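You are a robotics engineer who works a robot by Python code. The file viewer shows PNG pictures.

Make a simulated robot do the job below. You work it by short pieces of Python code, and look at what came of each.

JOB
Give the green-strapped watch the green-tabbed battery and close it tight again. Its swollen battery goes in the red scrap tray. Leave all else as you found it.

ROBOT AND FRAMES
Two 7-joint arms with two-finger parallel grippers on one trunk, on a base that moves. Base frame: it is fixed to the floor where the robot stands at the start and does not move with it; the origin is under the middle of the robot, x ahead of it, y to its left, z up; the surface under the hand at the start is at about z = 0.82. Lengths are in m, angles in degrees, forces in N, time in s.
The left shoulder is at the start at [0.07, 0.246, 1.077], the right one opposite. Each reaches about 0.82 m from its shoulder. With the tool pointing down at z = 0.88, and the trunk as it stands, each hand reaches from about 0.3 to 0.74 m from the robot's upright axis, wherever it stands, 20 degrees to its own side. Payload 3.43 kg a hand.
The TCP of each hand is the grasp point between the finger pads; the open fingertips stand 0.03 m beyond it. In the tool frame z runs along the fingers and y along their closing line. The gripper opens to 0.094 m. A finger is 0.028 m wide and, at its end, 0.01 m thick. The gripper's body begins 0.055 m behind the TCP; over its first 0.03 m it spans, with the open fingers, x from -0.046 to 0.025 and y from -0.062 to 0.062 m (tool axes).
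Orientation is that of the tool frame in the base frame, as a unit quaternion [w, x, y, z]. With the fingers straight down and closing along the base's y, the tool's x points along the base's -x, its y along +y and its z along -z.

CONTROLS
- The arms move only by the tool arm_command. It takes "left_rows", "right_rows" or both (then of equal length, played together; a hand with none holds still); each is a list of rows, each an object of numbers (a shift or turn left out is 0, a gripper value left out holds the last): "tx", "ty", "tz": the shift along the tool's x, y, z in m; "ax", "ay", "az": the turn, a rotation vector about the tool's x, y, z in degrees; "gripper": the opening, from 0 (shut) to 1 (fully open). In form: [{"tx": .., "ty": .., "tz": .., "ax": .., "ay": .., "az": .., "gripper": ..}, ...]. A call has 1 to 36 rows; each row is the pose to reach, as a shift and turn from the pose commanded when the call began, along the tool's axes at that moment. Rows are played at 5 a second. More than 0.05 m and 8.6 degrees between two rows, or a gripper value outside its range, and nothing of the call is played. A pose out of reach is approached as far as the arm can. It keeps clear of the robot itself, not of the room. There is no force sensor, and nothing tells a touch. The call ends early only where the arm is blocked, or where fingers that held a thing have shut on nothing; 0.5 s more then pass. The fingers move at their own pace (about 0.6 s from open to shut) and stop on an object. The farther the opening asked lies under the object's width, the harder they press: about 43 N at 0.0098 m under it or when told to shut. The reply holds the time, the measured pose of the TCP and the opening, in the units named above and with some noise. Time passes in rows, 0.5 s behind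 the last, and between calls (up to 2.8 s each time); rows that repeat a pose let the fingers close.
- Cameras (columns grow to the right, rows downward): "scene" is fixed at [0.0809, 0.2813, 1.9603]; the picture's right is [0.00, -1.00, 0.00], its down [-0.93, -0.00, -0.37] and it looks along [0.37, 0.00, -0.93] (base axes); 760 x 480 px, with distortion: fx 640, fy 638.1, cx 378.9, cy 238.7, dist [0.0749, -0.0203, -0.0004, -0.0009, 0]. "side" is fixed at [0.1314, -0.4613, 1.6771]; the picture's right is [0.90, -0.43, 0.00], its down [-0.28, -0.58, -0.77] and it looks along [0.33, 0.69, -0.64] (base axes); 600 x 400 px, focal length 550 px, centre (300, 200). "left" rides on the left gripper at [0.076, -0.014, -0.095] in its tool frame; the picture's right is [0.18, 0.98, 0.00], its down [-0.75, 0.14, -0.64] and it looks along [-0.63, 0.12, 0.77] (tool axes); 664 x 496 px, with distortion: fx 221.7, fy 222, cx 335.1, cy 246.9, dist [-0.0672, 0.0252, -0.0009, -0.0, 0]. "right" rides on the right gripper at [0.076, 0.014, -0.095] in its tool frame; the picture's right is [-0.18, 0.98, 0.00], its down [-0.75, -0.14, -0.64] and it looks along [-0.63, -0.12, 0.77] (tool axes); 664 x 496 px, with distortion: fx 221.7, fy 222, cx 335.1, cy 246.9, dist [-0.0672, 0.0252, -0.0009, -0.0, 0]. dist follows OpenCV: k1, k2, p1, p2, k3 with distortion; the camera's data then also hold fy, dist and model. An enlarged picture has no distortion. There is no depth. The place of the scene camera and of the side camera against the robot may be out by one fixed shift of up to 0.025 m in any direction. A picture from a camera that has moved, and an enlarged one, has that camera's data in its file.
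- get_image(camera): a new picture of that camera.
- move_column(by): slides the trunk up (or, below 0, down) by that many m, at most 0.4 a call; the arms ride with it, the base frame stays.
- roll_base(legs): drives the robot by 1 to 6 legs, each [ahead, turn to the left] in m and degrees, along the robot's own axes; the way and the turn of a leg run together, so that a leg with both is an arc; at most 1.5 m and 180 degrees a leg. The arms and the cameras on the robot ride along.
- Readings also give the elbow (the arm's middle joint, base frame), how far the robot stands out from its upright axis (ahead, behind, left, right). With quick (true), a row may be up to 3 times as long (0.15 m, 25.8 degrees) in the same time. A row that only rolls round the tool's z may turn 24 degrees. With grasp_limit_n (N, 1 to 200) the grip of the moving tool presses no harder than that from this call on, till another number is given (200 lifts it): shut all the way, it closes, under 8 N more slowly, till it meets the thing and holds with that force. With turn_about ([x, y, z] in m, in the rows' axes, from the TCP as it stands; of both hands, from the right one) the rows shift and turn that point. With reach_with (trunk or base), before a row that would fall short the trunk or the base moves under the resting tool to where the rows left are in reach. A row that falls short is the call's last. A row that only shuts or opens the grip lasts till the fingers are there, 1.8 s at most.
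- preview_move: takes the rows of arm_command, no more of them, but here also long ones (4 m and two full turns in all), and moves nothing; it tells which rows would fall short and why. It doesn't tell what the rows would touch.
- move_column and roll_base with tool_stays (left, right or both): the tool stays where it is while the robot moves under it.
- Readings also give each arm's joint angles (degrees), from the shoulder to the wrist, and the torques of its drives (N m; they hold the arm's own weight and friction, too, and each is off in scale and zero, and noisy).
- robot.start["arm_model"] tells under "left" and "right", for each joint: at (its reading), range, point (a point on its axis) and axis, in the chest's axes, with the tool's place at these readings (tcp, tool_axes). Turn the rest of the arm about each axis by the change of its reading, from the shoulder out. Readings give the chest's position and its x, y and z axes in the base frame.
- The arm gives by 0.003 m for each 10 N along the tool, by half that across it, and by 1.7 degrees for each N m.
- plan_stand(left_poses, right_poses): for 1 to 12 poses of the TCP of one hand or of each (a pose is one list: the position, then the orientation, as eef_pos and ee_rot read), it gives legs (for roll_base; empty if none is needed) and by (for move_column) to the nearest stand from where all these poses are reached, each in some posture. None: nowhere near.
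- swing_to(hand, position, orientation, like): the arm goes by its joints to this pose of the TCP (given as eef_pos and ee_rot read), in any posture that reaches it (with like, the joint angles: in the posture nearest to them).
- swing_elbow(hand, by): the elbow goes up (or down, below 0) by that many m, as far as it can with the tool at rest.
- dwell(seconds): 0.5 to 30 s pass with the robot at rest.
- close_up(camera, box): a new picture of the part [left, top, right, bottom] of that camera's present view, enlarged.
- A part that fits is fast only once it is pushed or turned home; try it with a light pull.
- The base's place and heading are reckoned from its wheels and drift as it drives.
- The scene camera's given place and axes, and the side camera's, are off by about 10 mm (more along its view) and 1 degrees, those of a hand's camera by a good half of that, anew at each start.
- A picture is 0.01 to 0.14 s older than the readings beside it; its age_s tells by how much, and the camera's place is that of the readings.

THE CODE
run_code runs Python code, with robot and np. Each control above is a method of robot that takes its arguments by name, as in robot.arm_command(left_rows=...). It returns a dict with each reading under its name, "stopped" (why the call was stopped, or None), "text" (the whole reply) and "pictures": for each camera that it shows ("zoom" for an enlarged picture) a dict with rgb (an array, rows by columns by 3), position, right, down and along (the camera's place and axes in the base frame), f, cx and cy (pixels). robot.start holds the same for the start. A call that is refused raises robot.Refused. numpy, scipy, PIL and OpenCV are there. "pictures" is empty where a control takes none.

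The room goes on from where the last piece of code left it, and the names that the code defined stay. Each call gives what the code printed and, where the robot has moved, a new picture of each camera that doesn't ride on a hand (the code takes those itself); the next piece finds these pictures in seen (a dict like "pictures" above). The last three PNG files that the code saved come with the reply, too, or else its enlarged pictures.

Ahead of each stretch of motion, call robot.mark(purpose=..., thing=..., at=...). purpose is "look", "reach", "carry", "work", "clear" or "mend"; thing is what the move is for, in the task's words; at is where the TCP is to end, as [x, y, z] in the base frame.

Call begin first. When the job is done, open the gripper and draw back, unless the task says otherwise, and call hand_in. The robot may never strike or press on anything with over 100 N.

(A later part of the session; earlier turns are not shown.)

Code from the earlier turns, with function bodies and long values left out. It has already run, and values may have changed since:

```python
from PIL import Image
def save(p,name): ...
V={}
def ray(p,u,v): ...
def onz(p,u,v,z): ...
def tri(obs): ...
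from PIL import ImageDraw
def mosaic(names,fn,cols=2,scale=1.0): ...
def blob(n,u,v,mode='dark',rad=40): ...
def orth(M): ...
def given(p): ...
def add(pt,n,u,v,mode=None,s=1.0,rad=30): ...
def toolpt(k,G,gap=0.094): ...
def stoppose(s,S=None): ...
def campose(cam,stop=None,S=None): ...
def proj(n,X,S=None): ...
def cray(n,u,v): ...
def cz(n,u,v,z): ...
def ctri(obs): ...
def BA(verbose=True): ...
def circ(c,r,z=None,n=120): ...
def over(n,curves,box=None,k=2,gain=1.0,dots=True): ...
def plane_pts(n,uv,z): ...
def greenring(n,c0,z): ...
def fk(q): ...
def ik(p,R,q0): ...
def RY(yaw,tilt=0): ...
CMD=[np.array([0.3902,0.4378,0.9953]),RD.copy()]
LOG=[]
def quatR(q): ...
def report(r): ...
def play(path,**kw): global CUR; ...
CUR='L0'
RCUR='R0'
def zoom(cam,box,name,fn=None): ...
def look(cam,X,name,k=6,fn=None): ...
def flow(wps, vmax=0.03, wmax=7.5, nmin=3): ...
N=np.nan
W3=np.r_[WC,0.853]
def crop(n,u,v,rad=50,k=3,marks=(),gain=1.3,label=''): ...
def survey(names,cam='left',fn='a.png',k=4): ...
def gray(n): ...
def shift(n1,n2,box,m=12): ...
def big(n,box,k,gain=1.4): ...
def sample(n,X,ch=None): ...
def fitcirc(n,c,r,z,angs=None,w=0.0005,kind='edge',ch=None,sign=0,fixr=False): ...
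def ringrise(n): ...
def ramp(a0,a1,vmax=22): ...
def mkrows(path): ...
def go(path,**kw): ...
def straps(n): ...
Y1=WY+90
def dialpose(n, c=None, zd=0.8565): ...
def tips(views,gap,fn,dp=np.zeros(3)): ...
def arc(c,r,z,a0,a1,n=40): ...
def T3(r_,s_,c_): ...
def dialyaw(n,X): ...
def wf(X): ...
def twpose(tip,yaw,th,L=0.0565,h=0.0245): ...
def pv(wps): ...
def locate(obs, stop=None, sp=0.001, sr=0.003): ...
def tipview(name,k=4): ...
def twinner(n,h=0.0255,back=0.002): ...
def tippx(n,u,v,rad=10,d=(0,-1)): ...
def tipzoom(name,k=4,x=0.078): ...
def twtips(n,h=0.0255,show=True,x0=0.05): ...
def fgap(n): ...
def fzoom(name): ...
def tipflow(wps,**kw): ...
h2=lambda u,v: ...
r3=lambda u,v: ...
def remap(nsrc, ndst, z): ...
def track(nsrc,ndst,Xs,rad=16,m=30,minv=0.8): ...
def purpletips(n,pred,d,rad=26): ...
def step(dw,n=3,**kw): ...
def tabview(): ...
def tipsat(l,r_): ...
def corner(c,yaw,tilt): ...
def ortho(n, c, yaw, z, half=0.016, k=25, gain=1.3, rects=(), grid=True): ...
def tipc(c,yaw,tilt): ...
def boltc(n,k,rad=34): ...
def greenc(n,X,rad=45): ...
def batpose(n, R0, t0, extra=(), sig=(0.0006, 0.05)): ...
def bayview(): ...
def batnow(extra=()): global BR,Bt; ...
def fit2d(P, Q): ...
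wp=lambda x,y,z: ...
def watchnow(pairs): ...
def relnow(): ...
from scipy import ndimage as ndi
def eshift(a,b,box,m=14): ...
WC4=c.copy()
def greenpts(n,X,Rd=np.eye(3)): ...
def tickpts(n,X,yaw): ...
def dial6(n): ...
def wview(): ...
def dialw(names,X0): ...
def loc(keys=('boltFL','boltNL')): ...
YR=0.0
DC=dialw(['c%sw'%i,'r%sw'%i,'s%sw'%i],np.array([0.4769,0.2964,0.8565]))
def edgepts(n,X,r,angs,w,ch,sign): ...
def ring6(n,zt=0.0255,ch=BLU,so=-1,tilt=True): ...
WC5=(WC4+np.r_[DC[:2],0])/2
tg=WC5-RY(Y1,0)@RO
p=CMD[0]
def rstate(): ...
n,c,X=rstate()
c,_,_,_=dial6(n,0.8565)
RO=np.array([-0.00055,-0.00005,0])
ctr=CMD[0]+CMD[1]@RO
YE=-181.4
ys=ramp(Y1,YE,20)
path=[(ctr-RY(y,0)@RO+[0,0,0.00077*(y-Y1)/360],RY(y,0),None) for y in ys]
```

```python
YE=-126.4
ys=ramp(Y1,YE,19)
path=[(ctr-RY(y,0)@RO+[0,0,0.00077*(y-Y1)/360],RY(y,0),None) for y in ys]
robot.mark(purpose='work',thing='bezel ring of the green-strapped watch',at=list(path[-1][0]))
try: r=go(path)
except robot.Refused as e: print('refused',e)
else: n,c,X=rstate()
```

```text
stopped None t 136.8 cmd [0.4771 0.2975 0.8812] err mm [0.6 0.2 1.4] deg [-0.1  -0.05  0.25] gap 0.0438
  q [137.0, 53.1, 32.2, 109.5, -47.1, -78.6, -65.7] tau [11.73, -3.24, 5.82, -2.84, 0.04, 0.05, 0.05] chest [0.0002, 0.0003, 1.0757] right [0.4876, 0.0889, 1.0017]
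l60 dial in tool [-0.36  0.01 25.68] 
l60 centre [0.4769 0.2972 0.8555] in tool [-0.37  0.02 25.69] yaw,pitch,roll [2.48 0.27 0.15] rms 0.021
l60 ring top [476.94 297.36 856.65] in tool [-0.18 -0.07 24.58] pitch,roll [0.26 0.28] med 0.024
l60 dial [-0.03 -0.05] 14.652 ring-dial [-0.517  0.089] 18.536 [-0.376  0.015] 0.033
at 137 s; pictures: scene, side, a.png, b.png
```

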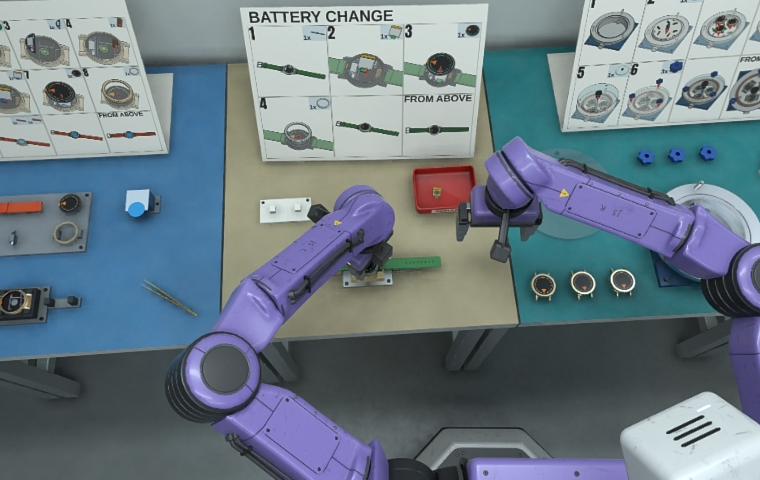

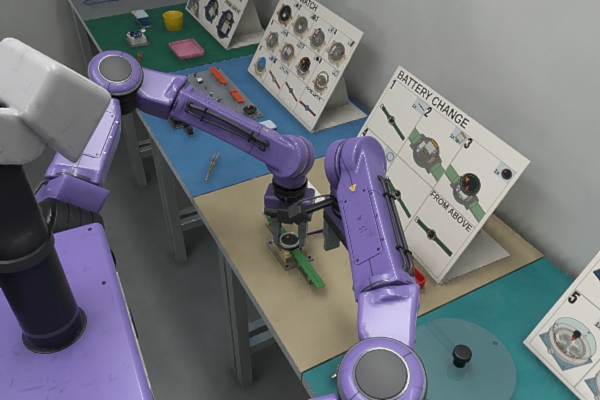

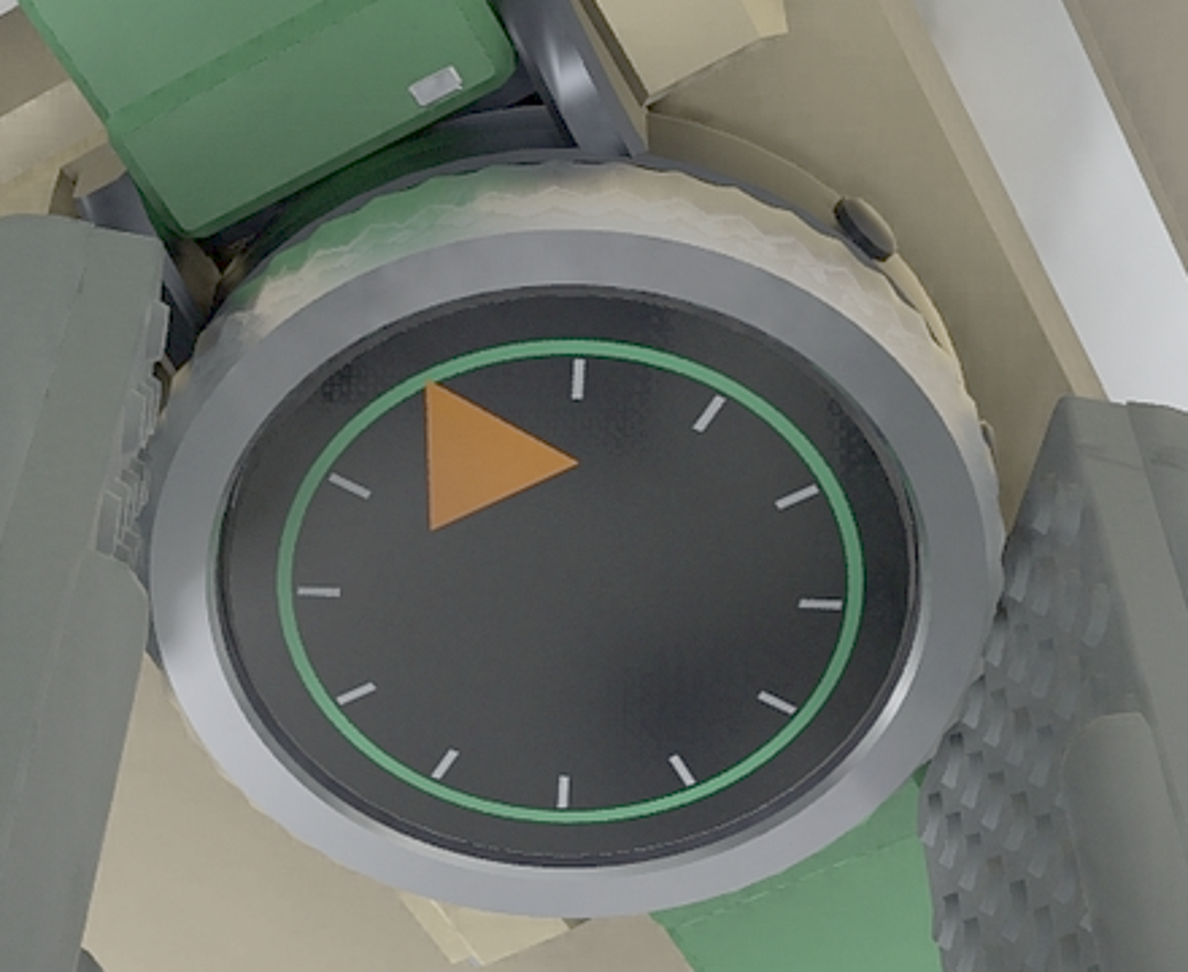

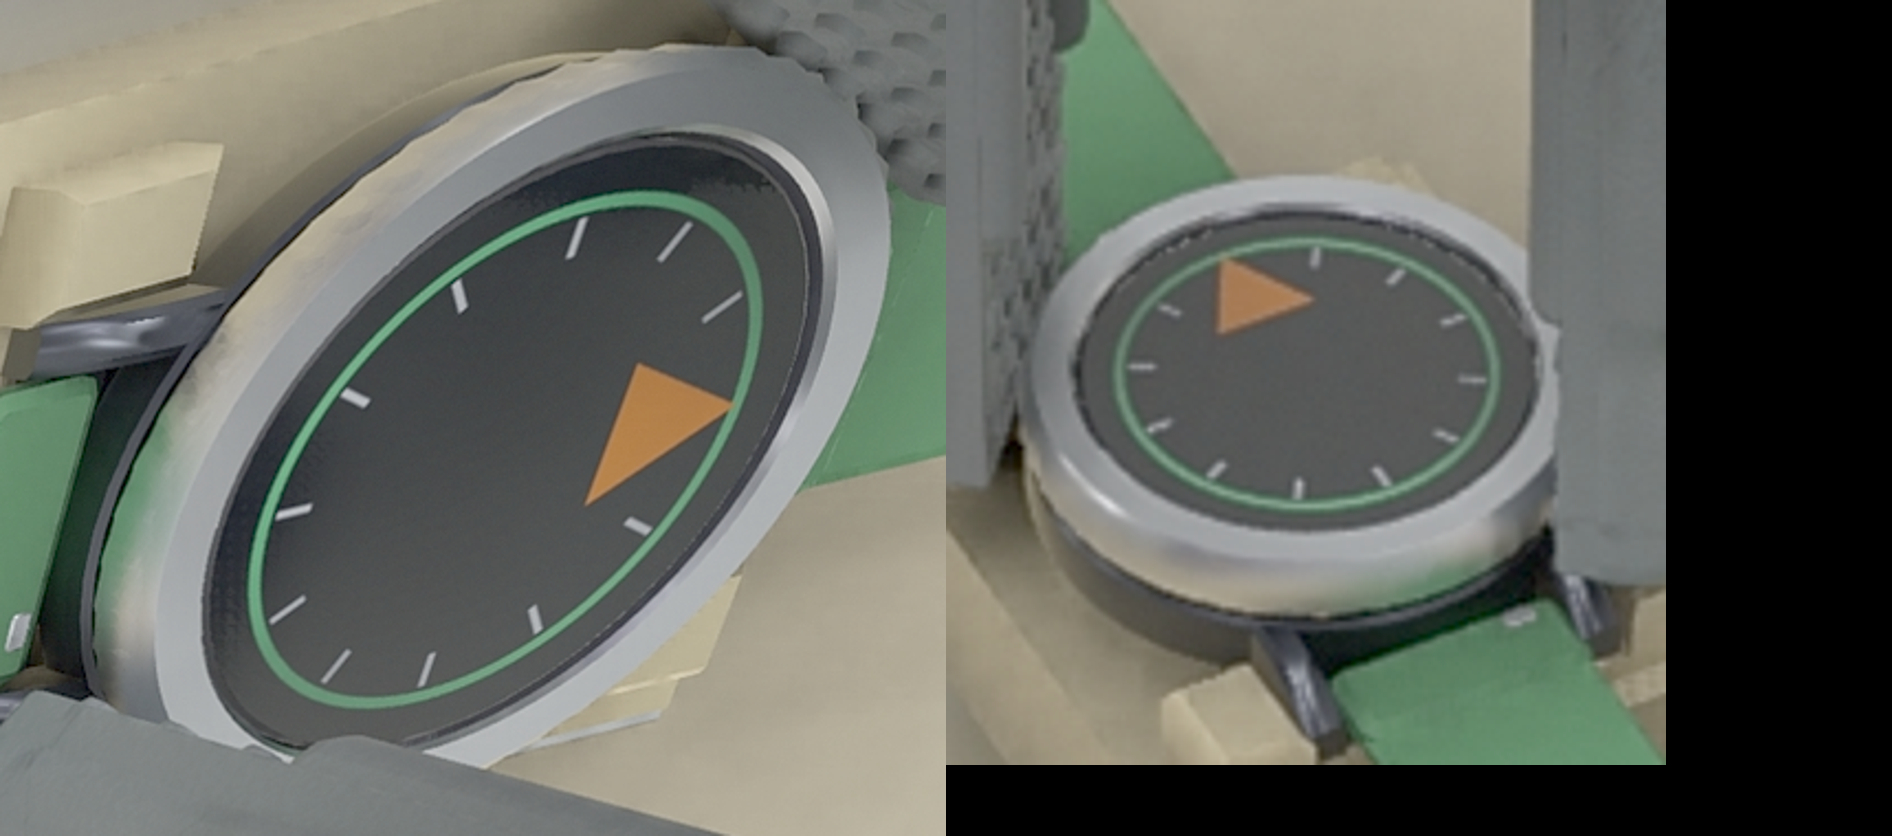

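```python
RN=[k for k in V if k[0]=='r' and k[1:].split('_')[0].isdigit() and 1<=int(k[1:].split('_')[0])<=13]; print(RN)
def polar(n,c,z,angs,rr,ch=None):
    a=np.radians(angs); return sample(n,np.stack([c[0]+np.outer(np.cos(a),rr),c[1]+np.outer(np.sin(a),rr),np.full((len(a),len(rr)),z)],-1),ch)
def ringr(n,z=0.8565):
    c=np.array([0.477,0.2977])
    for w in (0.0016,0.0005): c,r_,e=fitcirc(n,c,0.0185,z,angs=np.arange(175,320,2),w=w,sign=1,fixr=True)
    return c,e
ims=[]
for k in RN+['r59','r60']:
    c,e=ringr(k); print(k,(c*1000).round(2),round(e*1000,3))
    im=np.stack([polar(k,c,0.8565,np.arange(200,310,0.25),np.arange(0.0175,0.034,0.00008),ch) for ch in np.eye(3)],-1)
    im=Image.fromarray((255*(im/255)**0.5).astype('uint8')); ImageDraw.Draw(im).text((30,3),k,fill='red'); ims.append(im)
mosaic(ims,'a.png',7)
```

```text
['r1_w', 'r1_f', 'r2_w', 'r2_6', 'r3_6', 'r4_6', 'r5_6', 'r6_6', 'r7_6', 'r8_6', 'r9_6', 'r10_6', 'r11_6', 'r13_6']
r1_w [476.8  297.02] 0.037
r1_f [476.77 297.  ] 0.032
r2_w [476.88 297.01] 0.026
r2_6 [476.88 297.02] 0.029
r3_6 [476.96 297.  ] 0.047
r4_6 [477.17 297.6 ] 0.093
r5_6 [478.26 297.78] 0.186
r6_6 [477.33 297.74] 0.032
r7_6 [477.61 297.31] 0.183
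r8_6 [477.13 297.42] 0.021
r9_6 [477.42 297.96] 0.16
r10_6 [477.51 297.5 ] 0.166
r11_6 [478.34 297.61] 0.168
r13_6 [476.27 297.47] 0.157
r59 [477.49 297.84] 0.03
r60 [477.16 297.46] 0.027
at 137 s; pictures: a.png
```

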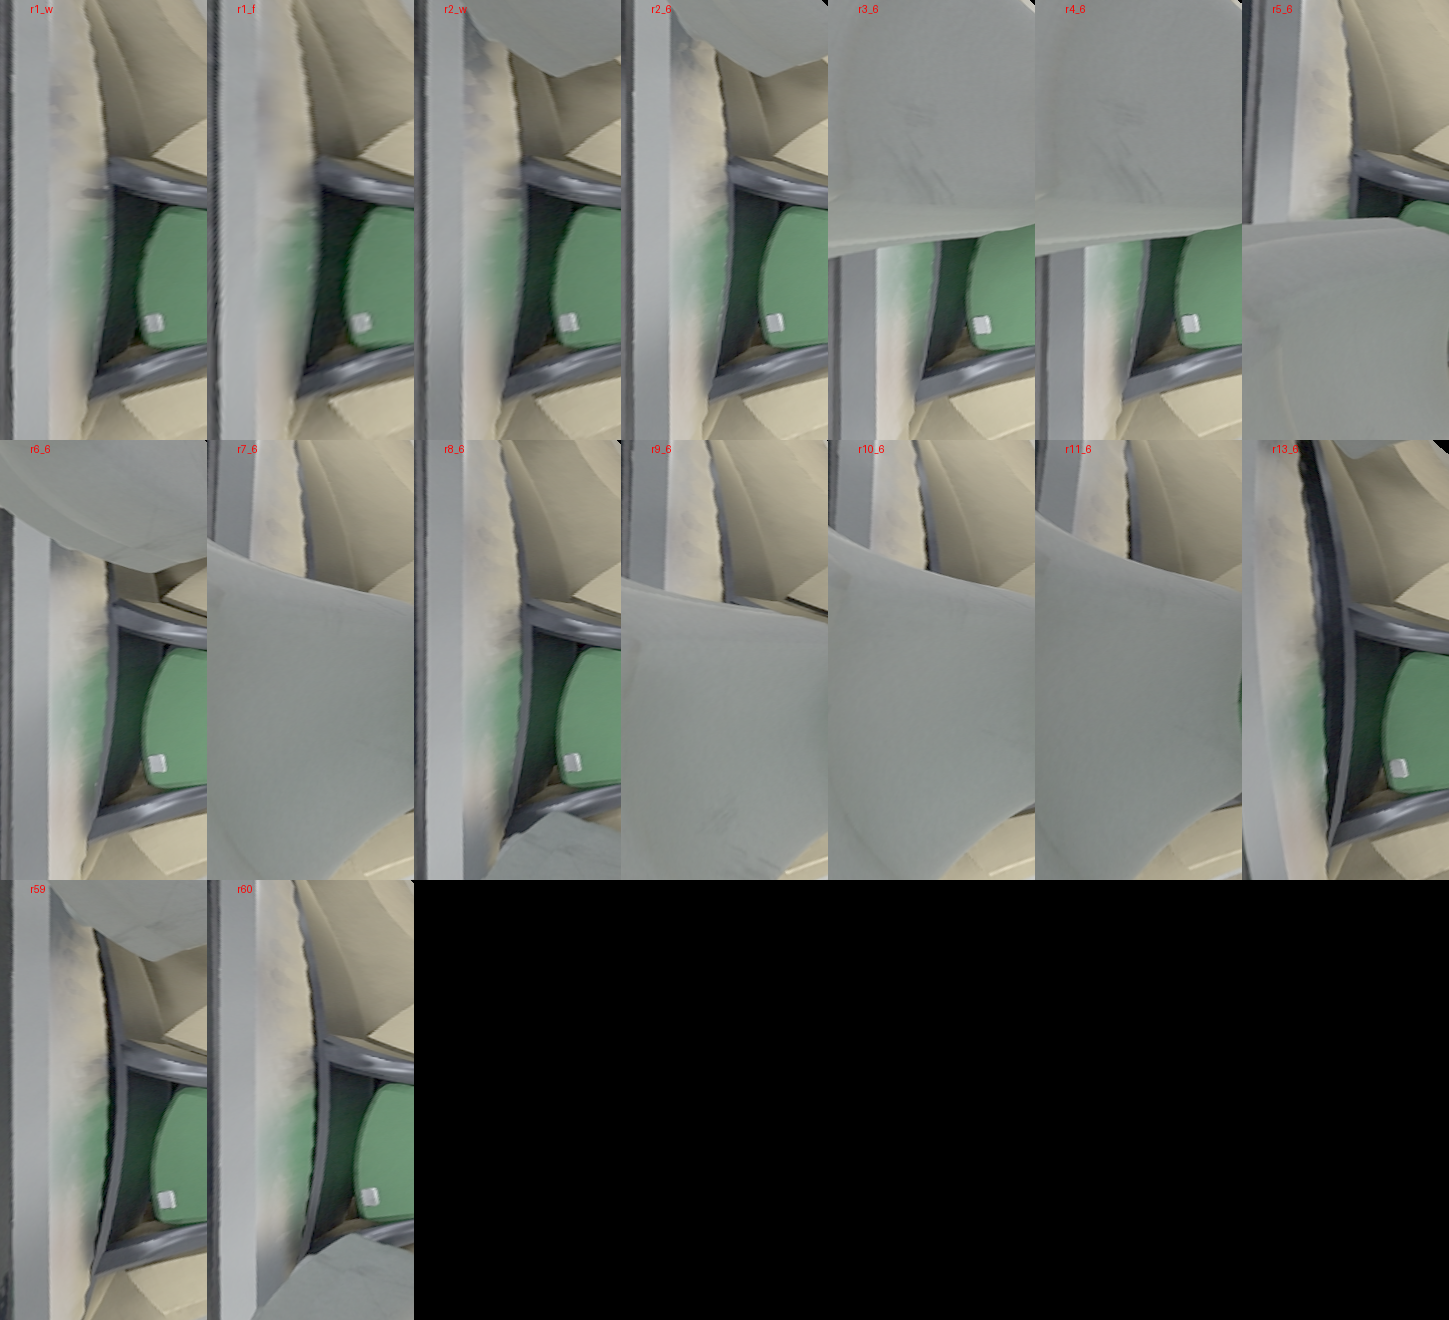

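```python
def gapr(n):
    c,e=ringr(n); angs=np.arange(252,280,0.5); out=[]
    def edge(lo,hi,sign,ch):
        rr=np.arange(lo,hi,0.00002); s=ndi.gaussian_filter(polar(n,c,0.8565,angs,rr,ch),(1,3)); g=np.gradient(s,axis=1)*sign
        res=[]
        for row in g:
            if sign<0:
                pk=[j for j in range(1,len(row)-1) if row[j]>=row[j-1] and row[j]>row[j+1] and row[j]>0.35*row.max()]; j=pk[-1]
            else: j=row.argmax()
            sl=slice(max(j-8,0),j+9); w=np.clip(row[sl]-0.4*row[j],0,None); res.append((w*rr[sl]).sum()/w.sum())
        return np.array(res)
    d=edge(0.0255,0.028,-1,[0.5,0,0.5])-edge(0.018,0.019,1,None)
    return np.median(d)*1000
g0=gapr('r2_6')
for k in ['r1_w','r2_w','r2_6','r6_6','r8_6','r59','r60']: print(k,round(gapr(k)-g0,3))
for j in range(1,14): R_=LOG[j-1][1]; print(j,LOG[j-1][0],round(np.degrees(np.arctan2(R_[1,1],R_[0,1]))-90,1))
o=campose('right',RCUR)[0]; print((W3-o),np.hypot(*(W3-o)[:2])/(o[2]-0.8565))
```

```text
r1_w 0.041
r2_w 0.046
r2_6 0.0
r6_6 0.337
r8_6 0.398
r59 1.091
r60 0.742
1 [0.4771 0.2971 0.897 ] -86.4
2 [0.4769 0.2969 0.8812] -86.4
3 [0.4769 0.2969 0.8812] -41.4
4 [0.4769 0.2969 0.8832] -41.4
5 [0.4769 0.2969 0.8832] 18.6
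6 [0.4769 0.2969 0.8832] -250.4
7 [0.4769 0.2969 0.8838] -181.4
8 [0.4769 0.2969 0.8817] -121.4
9 [0.4769 0.2969 0.8839] 3.6
10 [0.4769 0.2969 0.8839] -184.4
11 [0.4769 0.2969 0.8859] -184.4
12 [0.4769 0.2969 0.8823] -124.4
13 [0.4769 0.2969 0.8849] 78.6
[ 0.0612  0.1911 -0.2387] 0.8529175308707044
at 137 s; pictures: none, as the robot has not moved
```

```python
PC=np.array([0.4769,0.2970,0.8820]); p0=CMD[0].copy(); YS=173.6
ys=ramp(YE,YS,22)
path=[(p0,CMD[1],0.054)]+[(p0+(PC-p0)*min(1,(k+1)/4),RY(y,0),0.054) for k,y in enumerate(ys)]
robot.mark(purpose='work',thing='bezel ring of the green-strapped watch',at=list(PC))
r=go(path)
n,c,X=rstate()
```

```text
stopped None t 141.2 cmd [0.4769 0.297  0.882 ] err mm [0.9 0.3 0.8] deg [-0.22  0.13 -0.02] gap 0.0537
  q [147.3, -8.1, -13.3, 109.4, 34.1, -48.6, 163.0] tau [12.3, 0.25, -2.15, -5.4, -0.11, -0.03, 0.09] chest [-0.0001, 0.0003, 1.0787] right [0.4876, 0.0888, 1.0017]
l61 dial in tool [-0.15 -0.17 25.76] 
l61 centre [0.4768 0.2972 0.8562] in tool [-0.16 -0.17 25.77] yaw,pitch,roll [2.68 0.01 0.22] rms 0.021
l61 ring top [476.84 297.17 857.17] in tool [-0.08 -0.17 24.83] pitch,roll [-0.01  0.25] med 0.019
l61 dial [ 0.23 -0.24] 14.642 ring-dial [-0.627  0.138] 18.6 [-0.374  0.13 ] 0.021
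at 141 s; pictures: scene, side, a.png, b.png
```

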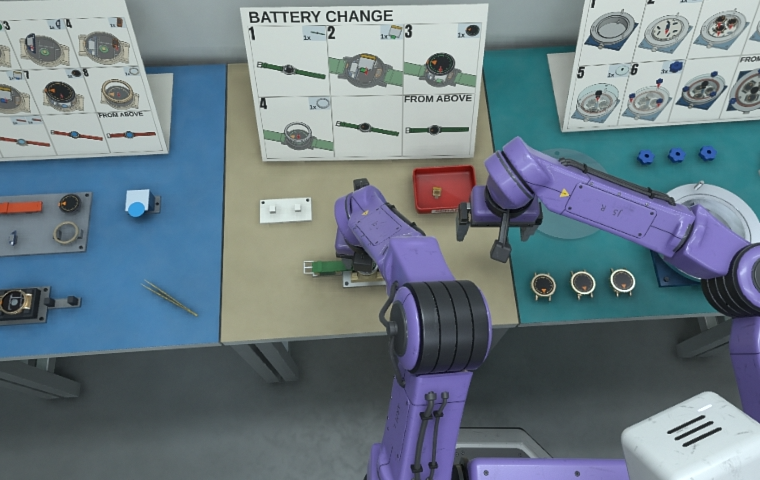

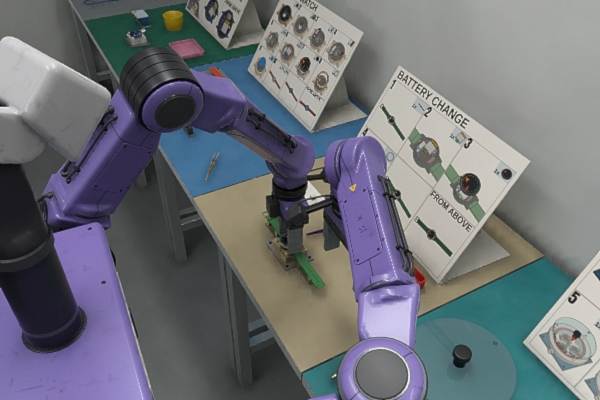

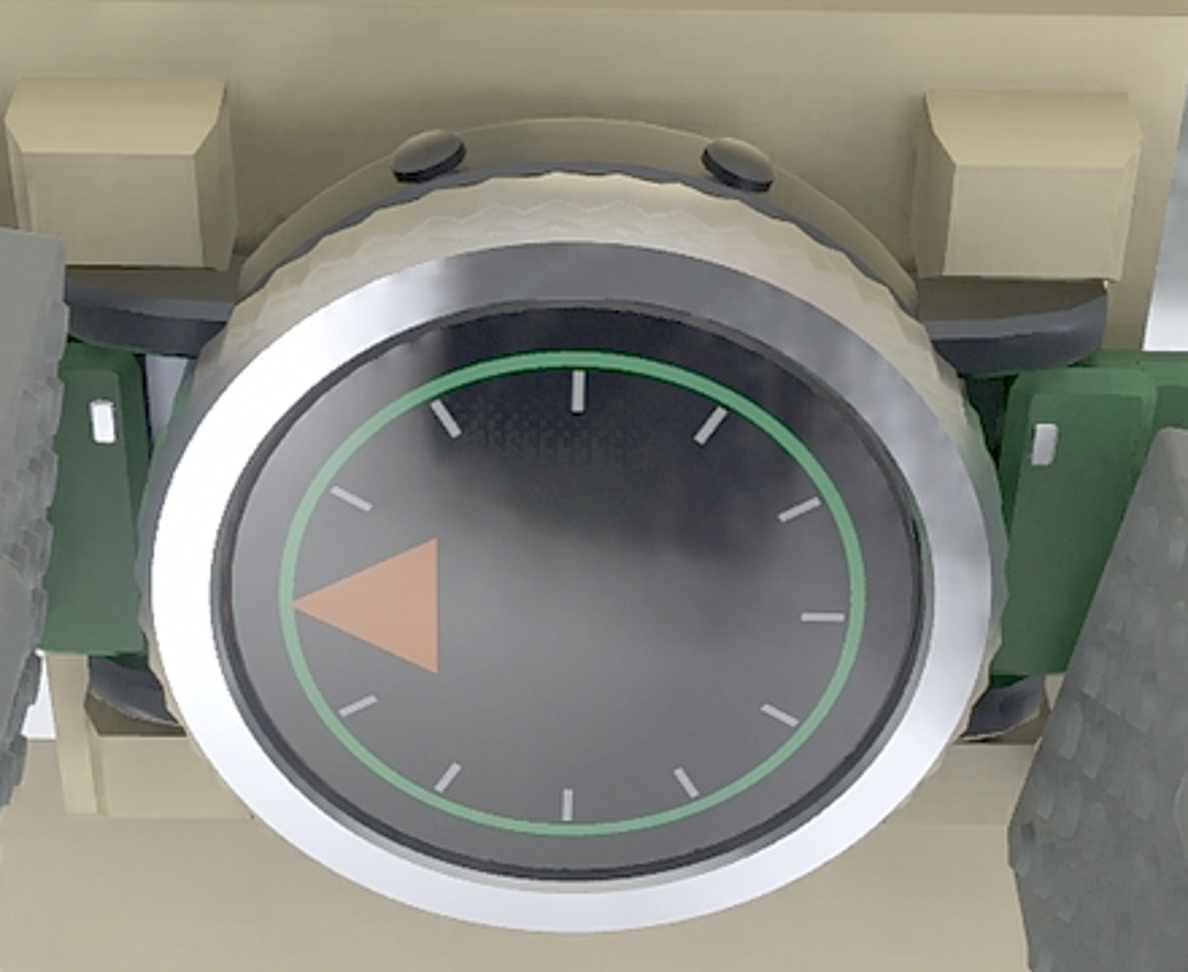

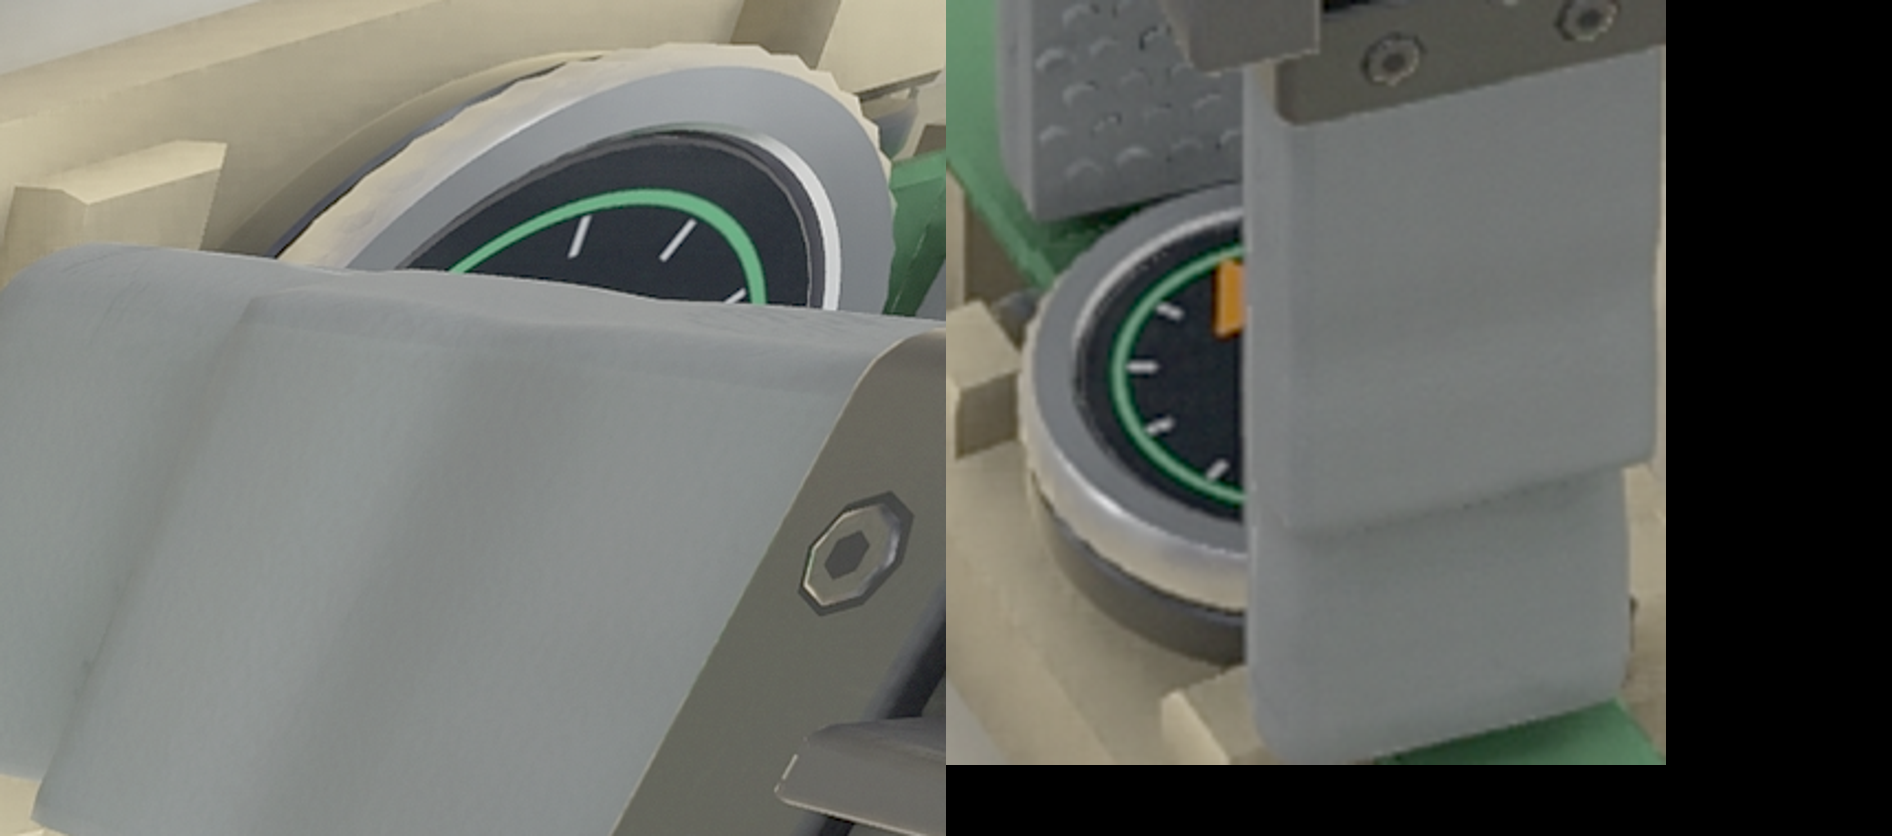

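```python
ys=ramp(YS,YE,20)
path=[(PC,CMD[1],0.0)]+[(PC+[0,0,0.0007*(y-YS)/360-0.0006*min(1,(k+1)/3)],RY(y,0),0.0) for k,y in enumerate(ys)]
robot.mark(purpose='work',thing='bezel ring of the green-strapped watch',at=list(path[-1][0]))
r=go(path,grasp_limit_n=25)
n,c,X=rstate(); print('gap',round(gapr('r'+CUR[1:])-g0,3))
```

```text
stopped None t 145.9 cmd [0.4769 0.297  0.8808] err mm [0.9 0.9 1.3] deg [-0.2  -0.1  -0.11] gap 0.0441
  q [136.3, 53.7, 32.8, 109.5, -47.5, -78.9, -65.8] tau [10.69, -3.26, 5.91, -2.55, -0.22, -0.02, 0.01] chest [-0.0001, 0.0002, 1.0784] right [0.4876, 0.0885, 1.0019]
l62 dial in tool [-0.55  0.09 25.27] 
l62 centre [0.4767 0.2965 0.8556] in tool [-0.52  0.09 25.22] yaw,pitch,roll [2.63 0.15 0.16] rms 0.02
l62 ring top [476.72 296.84 856.16] in tool [-0.23 -0.05 24.65] pitch,roll [-0.    0.37] med 0.026
l62 dial [-0.5   0.08] 14.706 ring-dial [-0.038 -0.039] 18.484 [ 0.038 -0.108] 0.031
gap 0.287
at 146 s; pictures: scene, side, a.png, b.png
```

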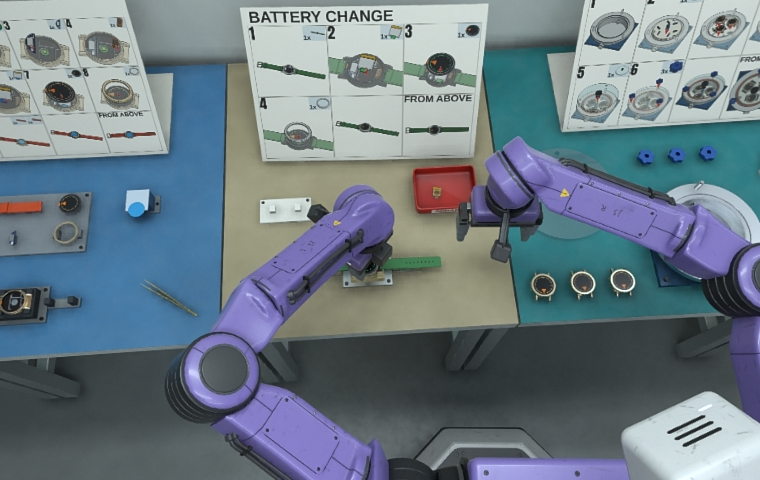

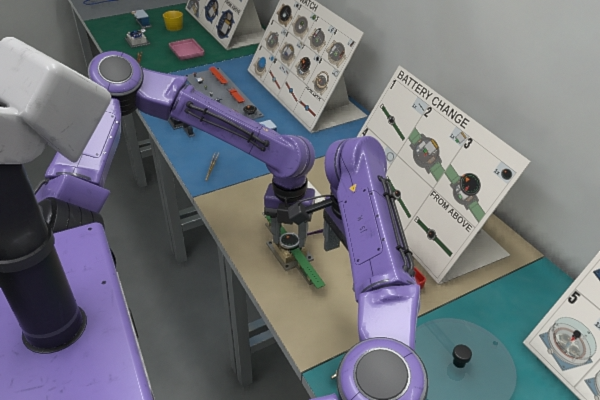

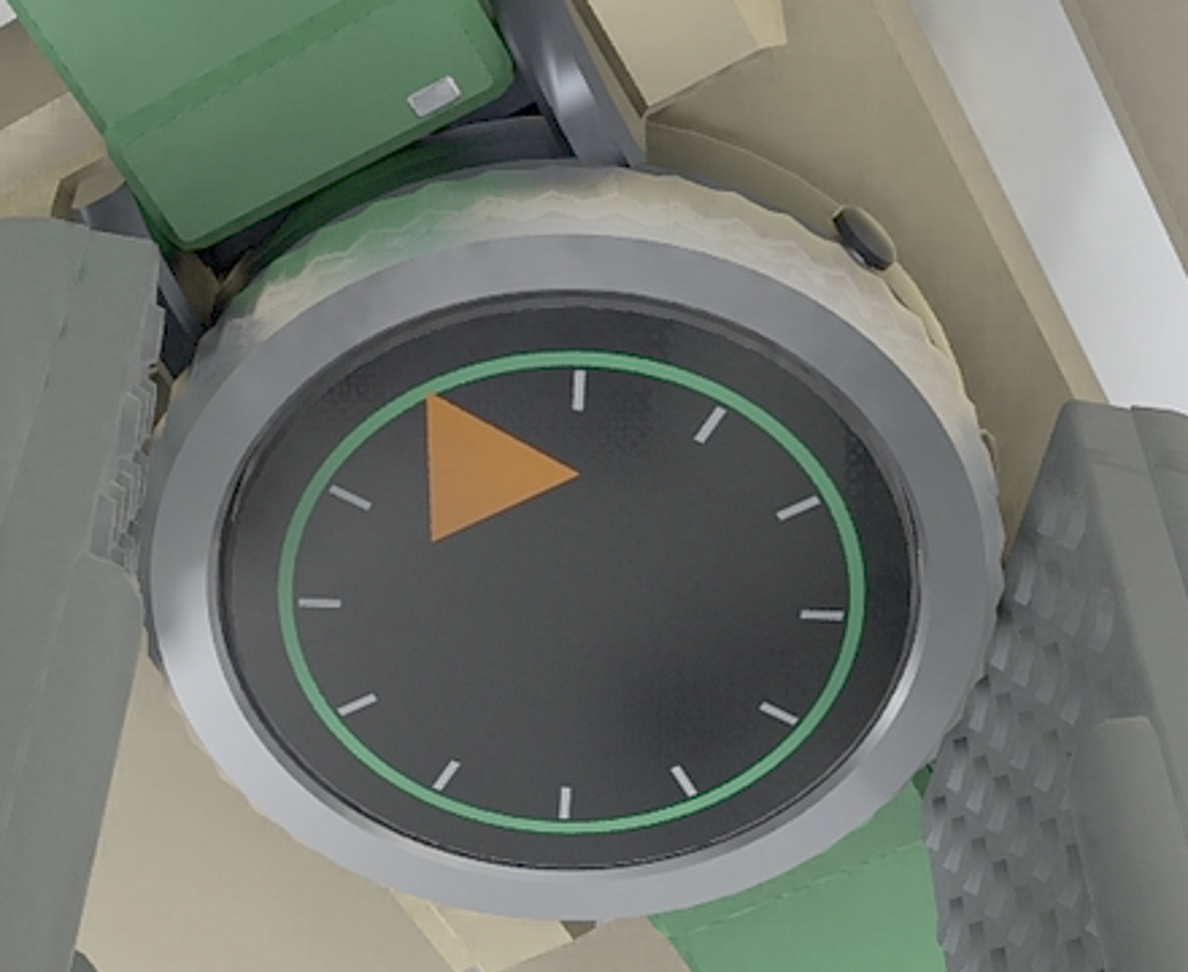

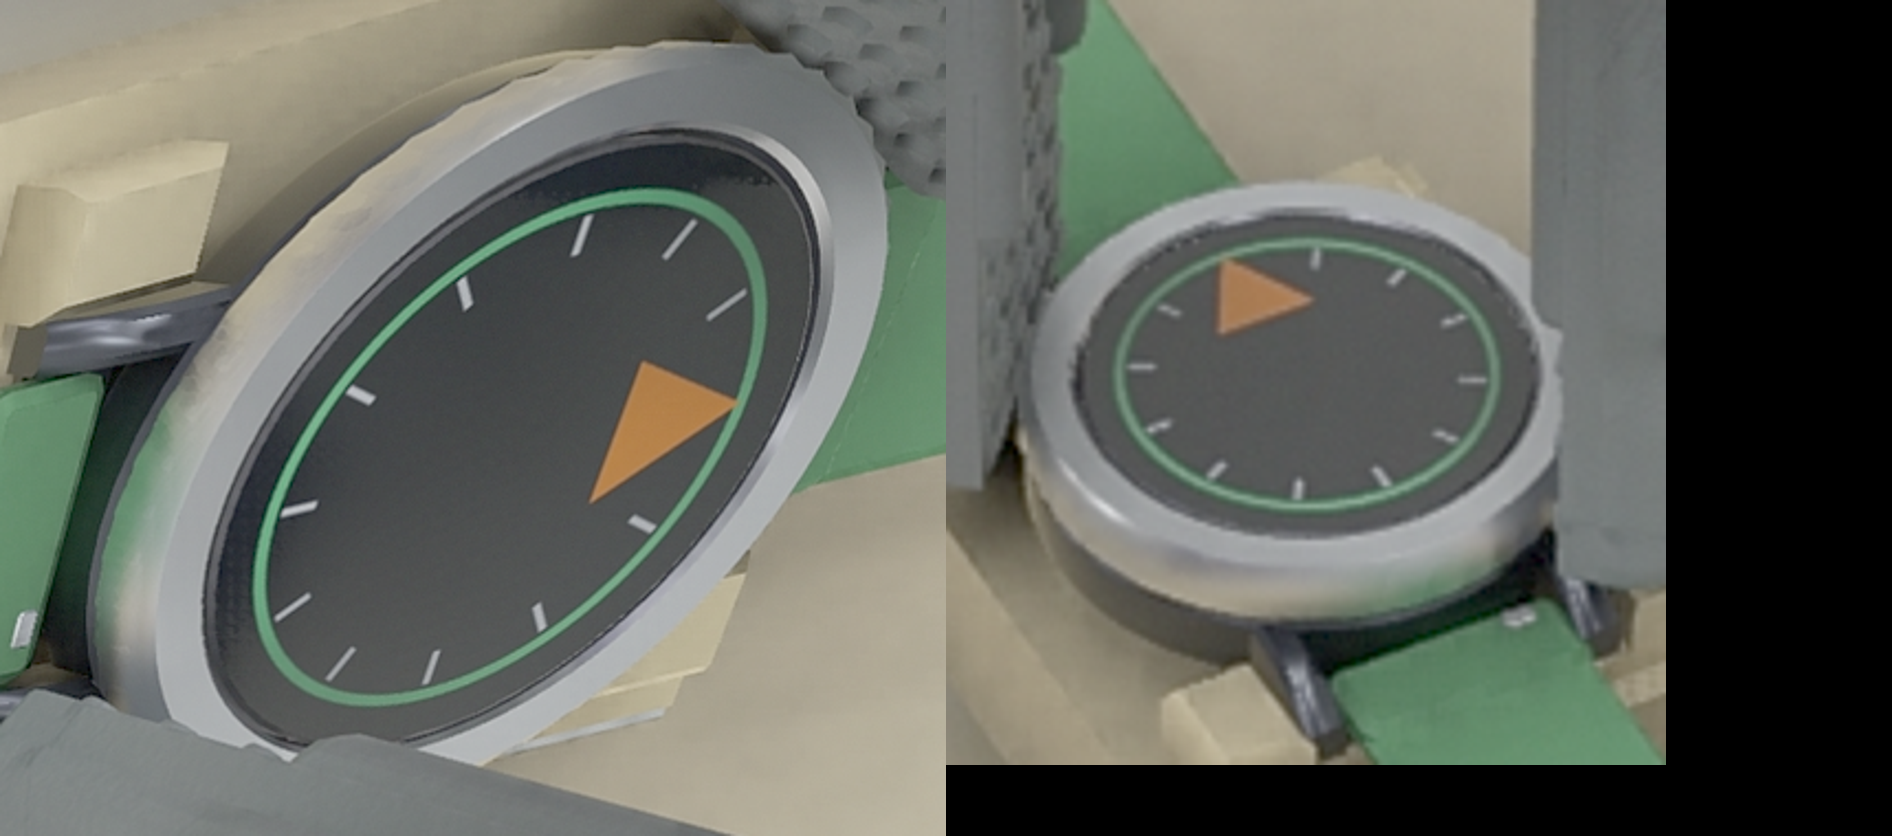

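```python
PC=np.array([0.4768,0.2970,0.8815]); p0=CMD[0].copy(); YS=83.6; Y2=-66.4
ys=ramp(YE,YS,22)
path=[(p0,CMD[1],0.054)]+[(p0+(PC-p0)*min(1,(k+1)/4),RY(y,0),0.054) for k,y in enumerate(ys)]
ys=ramp(YS,Y2,18)
path+=[(PC,RY(YS,0),0.0)]+[(PC+[0,0,0.0007*(y-YS)/360-0.0006*min(1,(k+1)/3)],RY(y,0),0.0) for k,y in enumerate(ys)]
print(len(path))
robot.mark(purpose='work',thing='bezel ring of the green-strapped watch',at=list(path[-1][0]))
r=go(path,grasp_limit_n=30)
n,c,X=rstate(); print('gap',round(gapr('r'+CUR[1:])-g0,3))
def knurl(n,X):
    p,R=stoppose(V[n]['stop']); a0=np.degrees(np.arctan2(R[1,0],R[0,0])); A=np.arange(-50,70,0.25)
    s=polar(n,X,X[2]-0.0046,a0+A,np.arange(0.0216,0.0232,0.00005)); s=s-ndi.uniform_filter1d(s,40,axis=0,mode='nearest')
    z=(s.sum(1)*np.hanning(len(A))*np.exp(36j*np.radians(A))).sum(); return round(np.degrees(np.angle(z))/36,2),round(abs(z))
print('knurl',knurl(n,X))
```

```text
26
stopped None t 152.3 cmd [0.4768 0.297  0.8806] err mm [ 0.3 -1.1  0.8] deg [0.   0.   0.07] gap 0.0441
  q [142.7, 45.3, 22.6, 109.5, -42.1, -69.9, -12.1] tau [11.62, -3.36, 5.14, -3.99, -0.23, -0.1, 0.04] chest [-0.0001, 0.0003, 1.0783] right [0.4876, 0.0886, 1.0018]
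l63 dial in tool [ 0.01 -0.03 24.58] 
l63 centre [0.4768 0.297  0.856 ] in tool [ 0.   -0.02 24.61] yaw,pitch,roll [ 1.35  0.18 -0.17] rms 0.021
l63 ring top [476.58 297.3  856.22] in tool [ 0.36 -0.08 24.39] pitch,roll [0.39 0.01] med 0.023
l63 dial [-0.41  0.05] 14.796 ring-dial [0.165 0.006] 18.646 [ 0.43  -0.086] 0.028
gap 0.105
knurl (np.float64(-0.31), 4769)
at 152 s; pictures: scene, side, a.png, b.png
```

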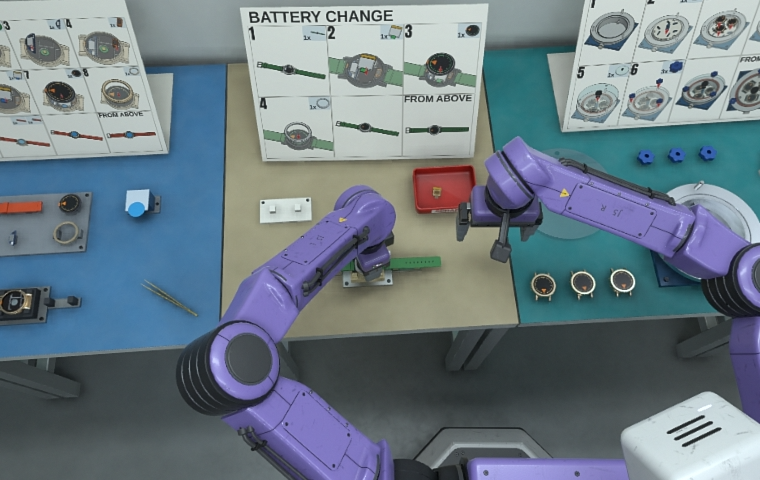

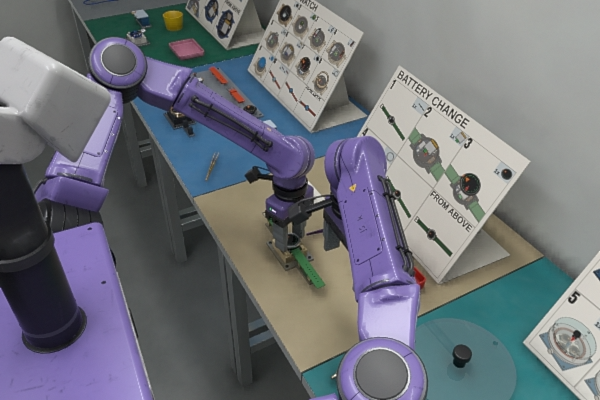

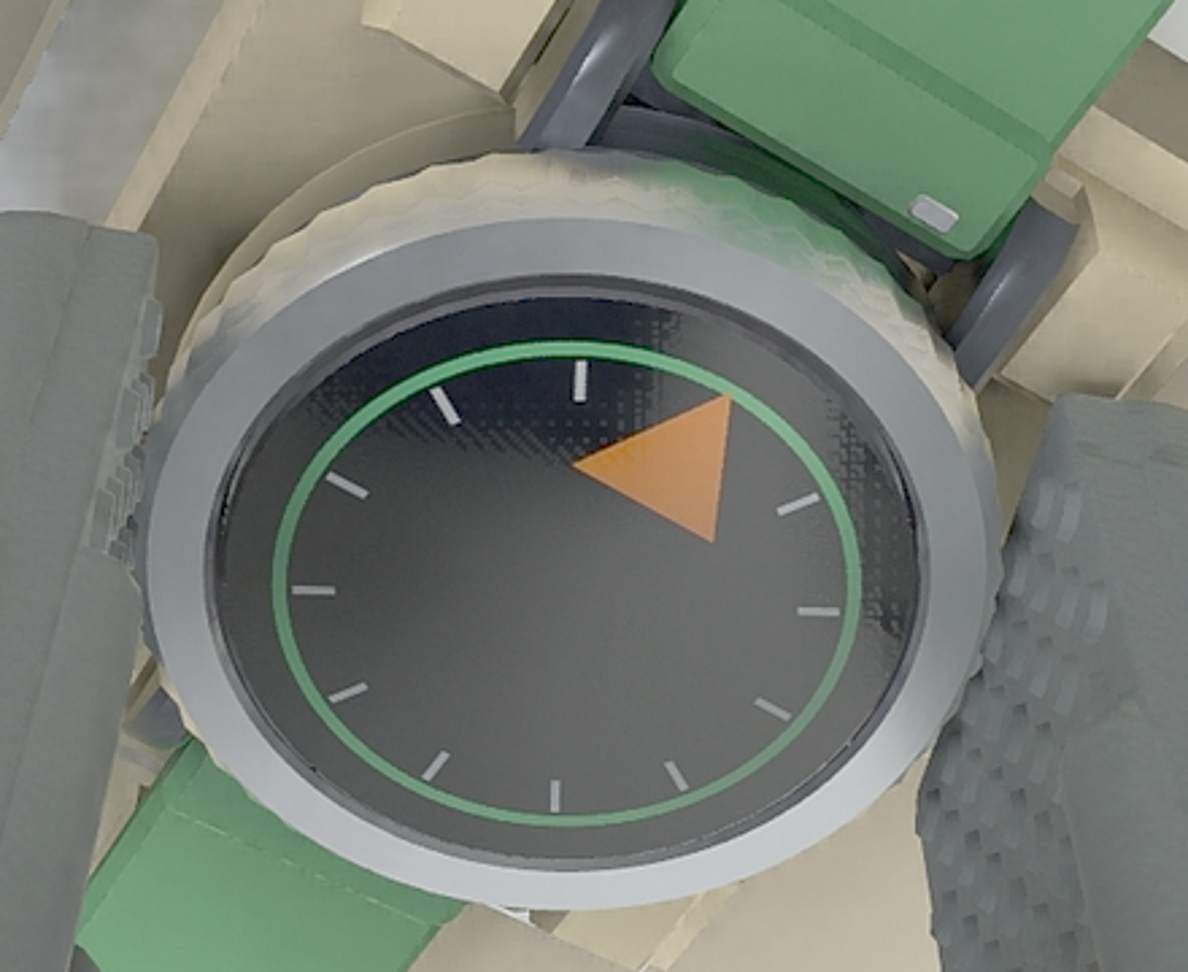

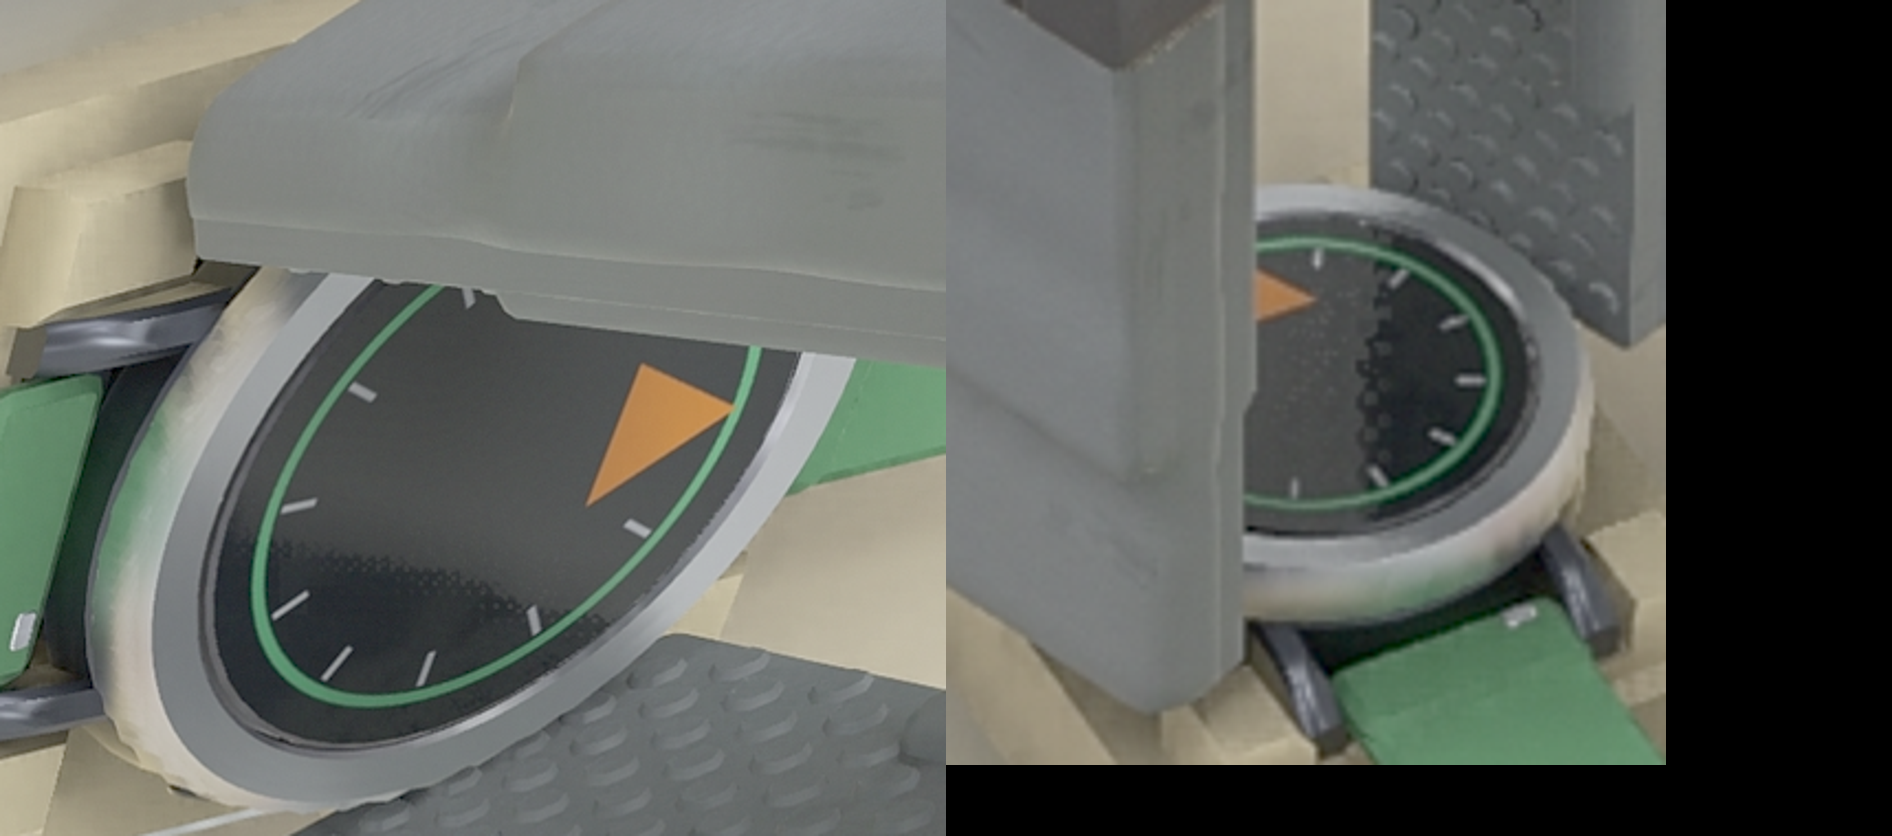

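```python
YC=Y2
def turn(d,vmax=9,dz=0,**kw):
    global YC
    p0=CMD[0].copy(); ys=ramp(YC,YC-d,vmax); path=[(p0+[0,0,(0.0007/360-dz/d)*(y-YC)],RY(y,0),0.0) for y in ys]
    robot.mark(purpose='work',thing='bezel ring of the green-strapped watch',at=list(path[-1][0]))
    r=go(path,**kw); YC-=d
    n,c,X=rstate(); print('gap',round(gapr('r'+CUR[1:])-g0,3),'knurl',knurl(n,X)); return r
r=turn(45)
```

```text
stopped None t 154.1 cmd [0.4768 0.297  0.8805] err mm [ 0.3 -0.9  0.9] deg [0.03 0.16 0.37] gap 0.0441
  q [137.7, 51.9, 30.7, 109.4, -46.5, -77.3, -51.3] tau [11.22, -3.21, 5.99, -2.95, -0.45, -0.18, -0.23] chest [-0.0001, 0.0003, 1.0782] right [0.4875, 0.0886, 1.0019]
l64 dial in tool [ 0.04  0.04 24.5 ] 
l64 centre [0.4768 0.297  0.8559] in tool [-0.01  0.05 24.58] yaw,pitch,roll [ 0.99  0.29 -0.06] rms 0.02
l64 ring top [476.88 297.34 856.09] in tool [ 0.35 -0.05 24.43] pitch,roll [0.02 0.18] med 0.023
l64 dial [-0.45  0.13] 14.807 ring-dial [ 0.2   -0.066] 18.653 [ 0.466 -0.163] 0.024
gap 0.008 knurl (np.float64(3.21), 3156)
at 154 s; pictures: scene, side, a.png, b.png
```

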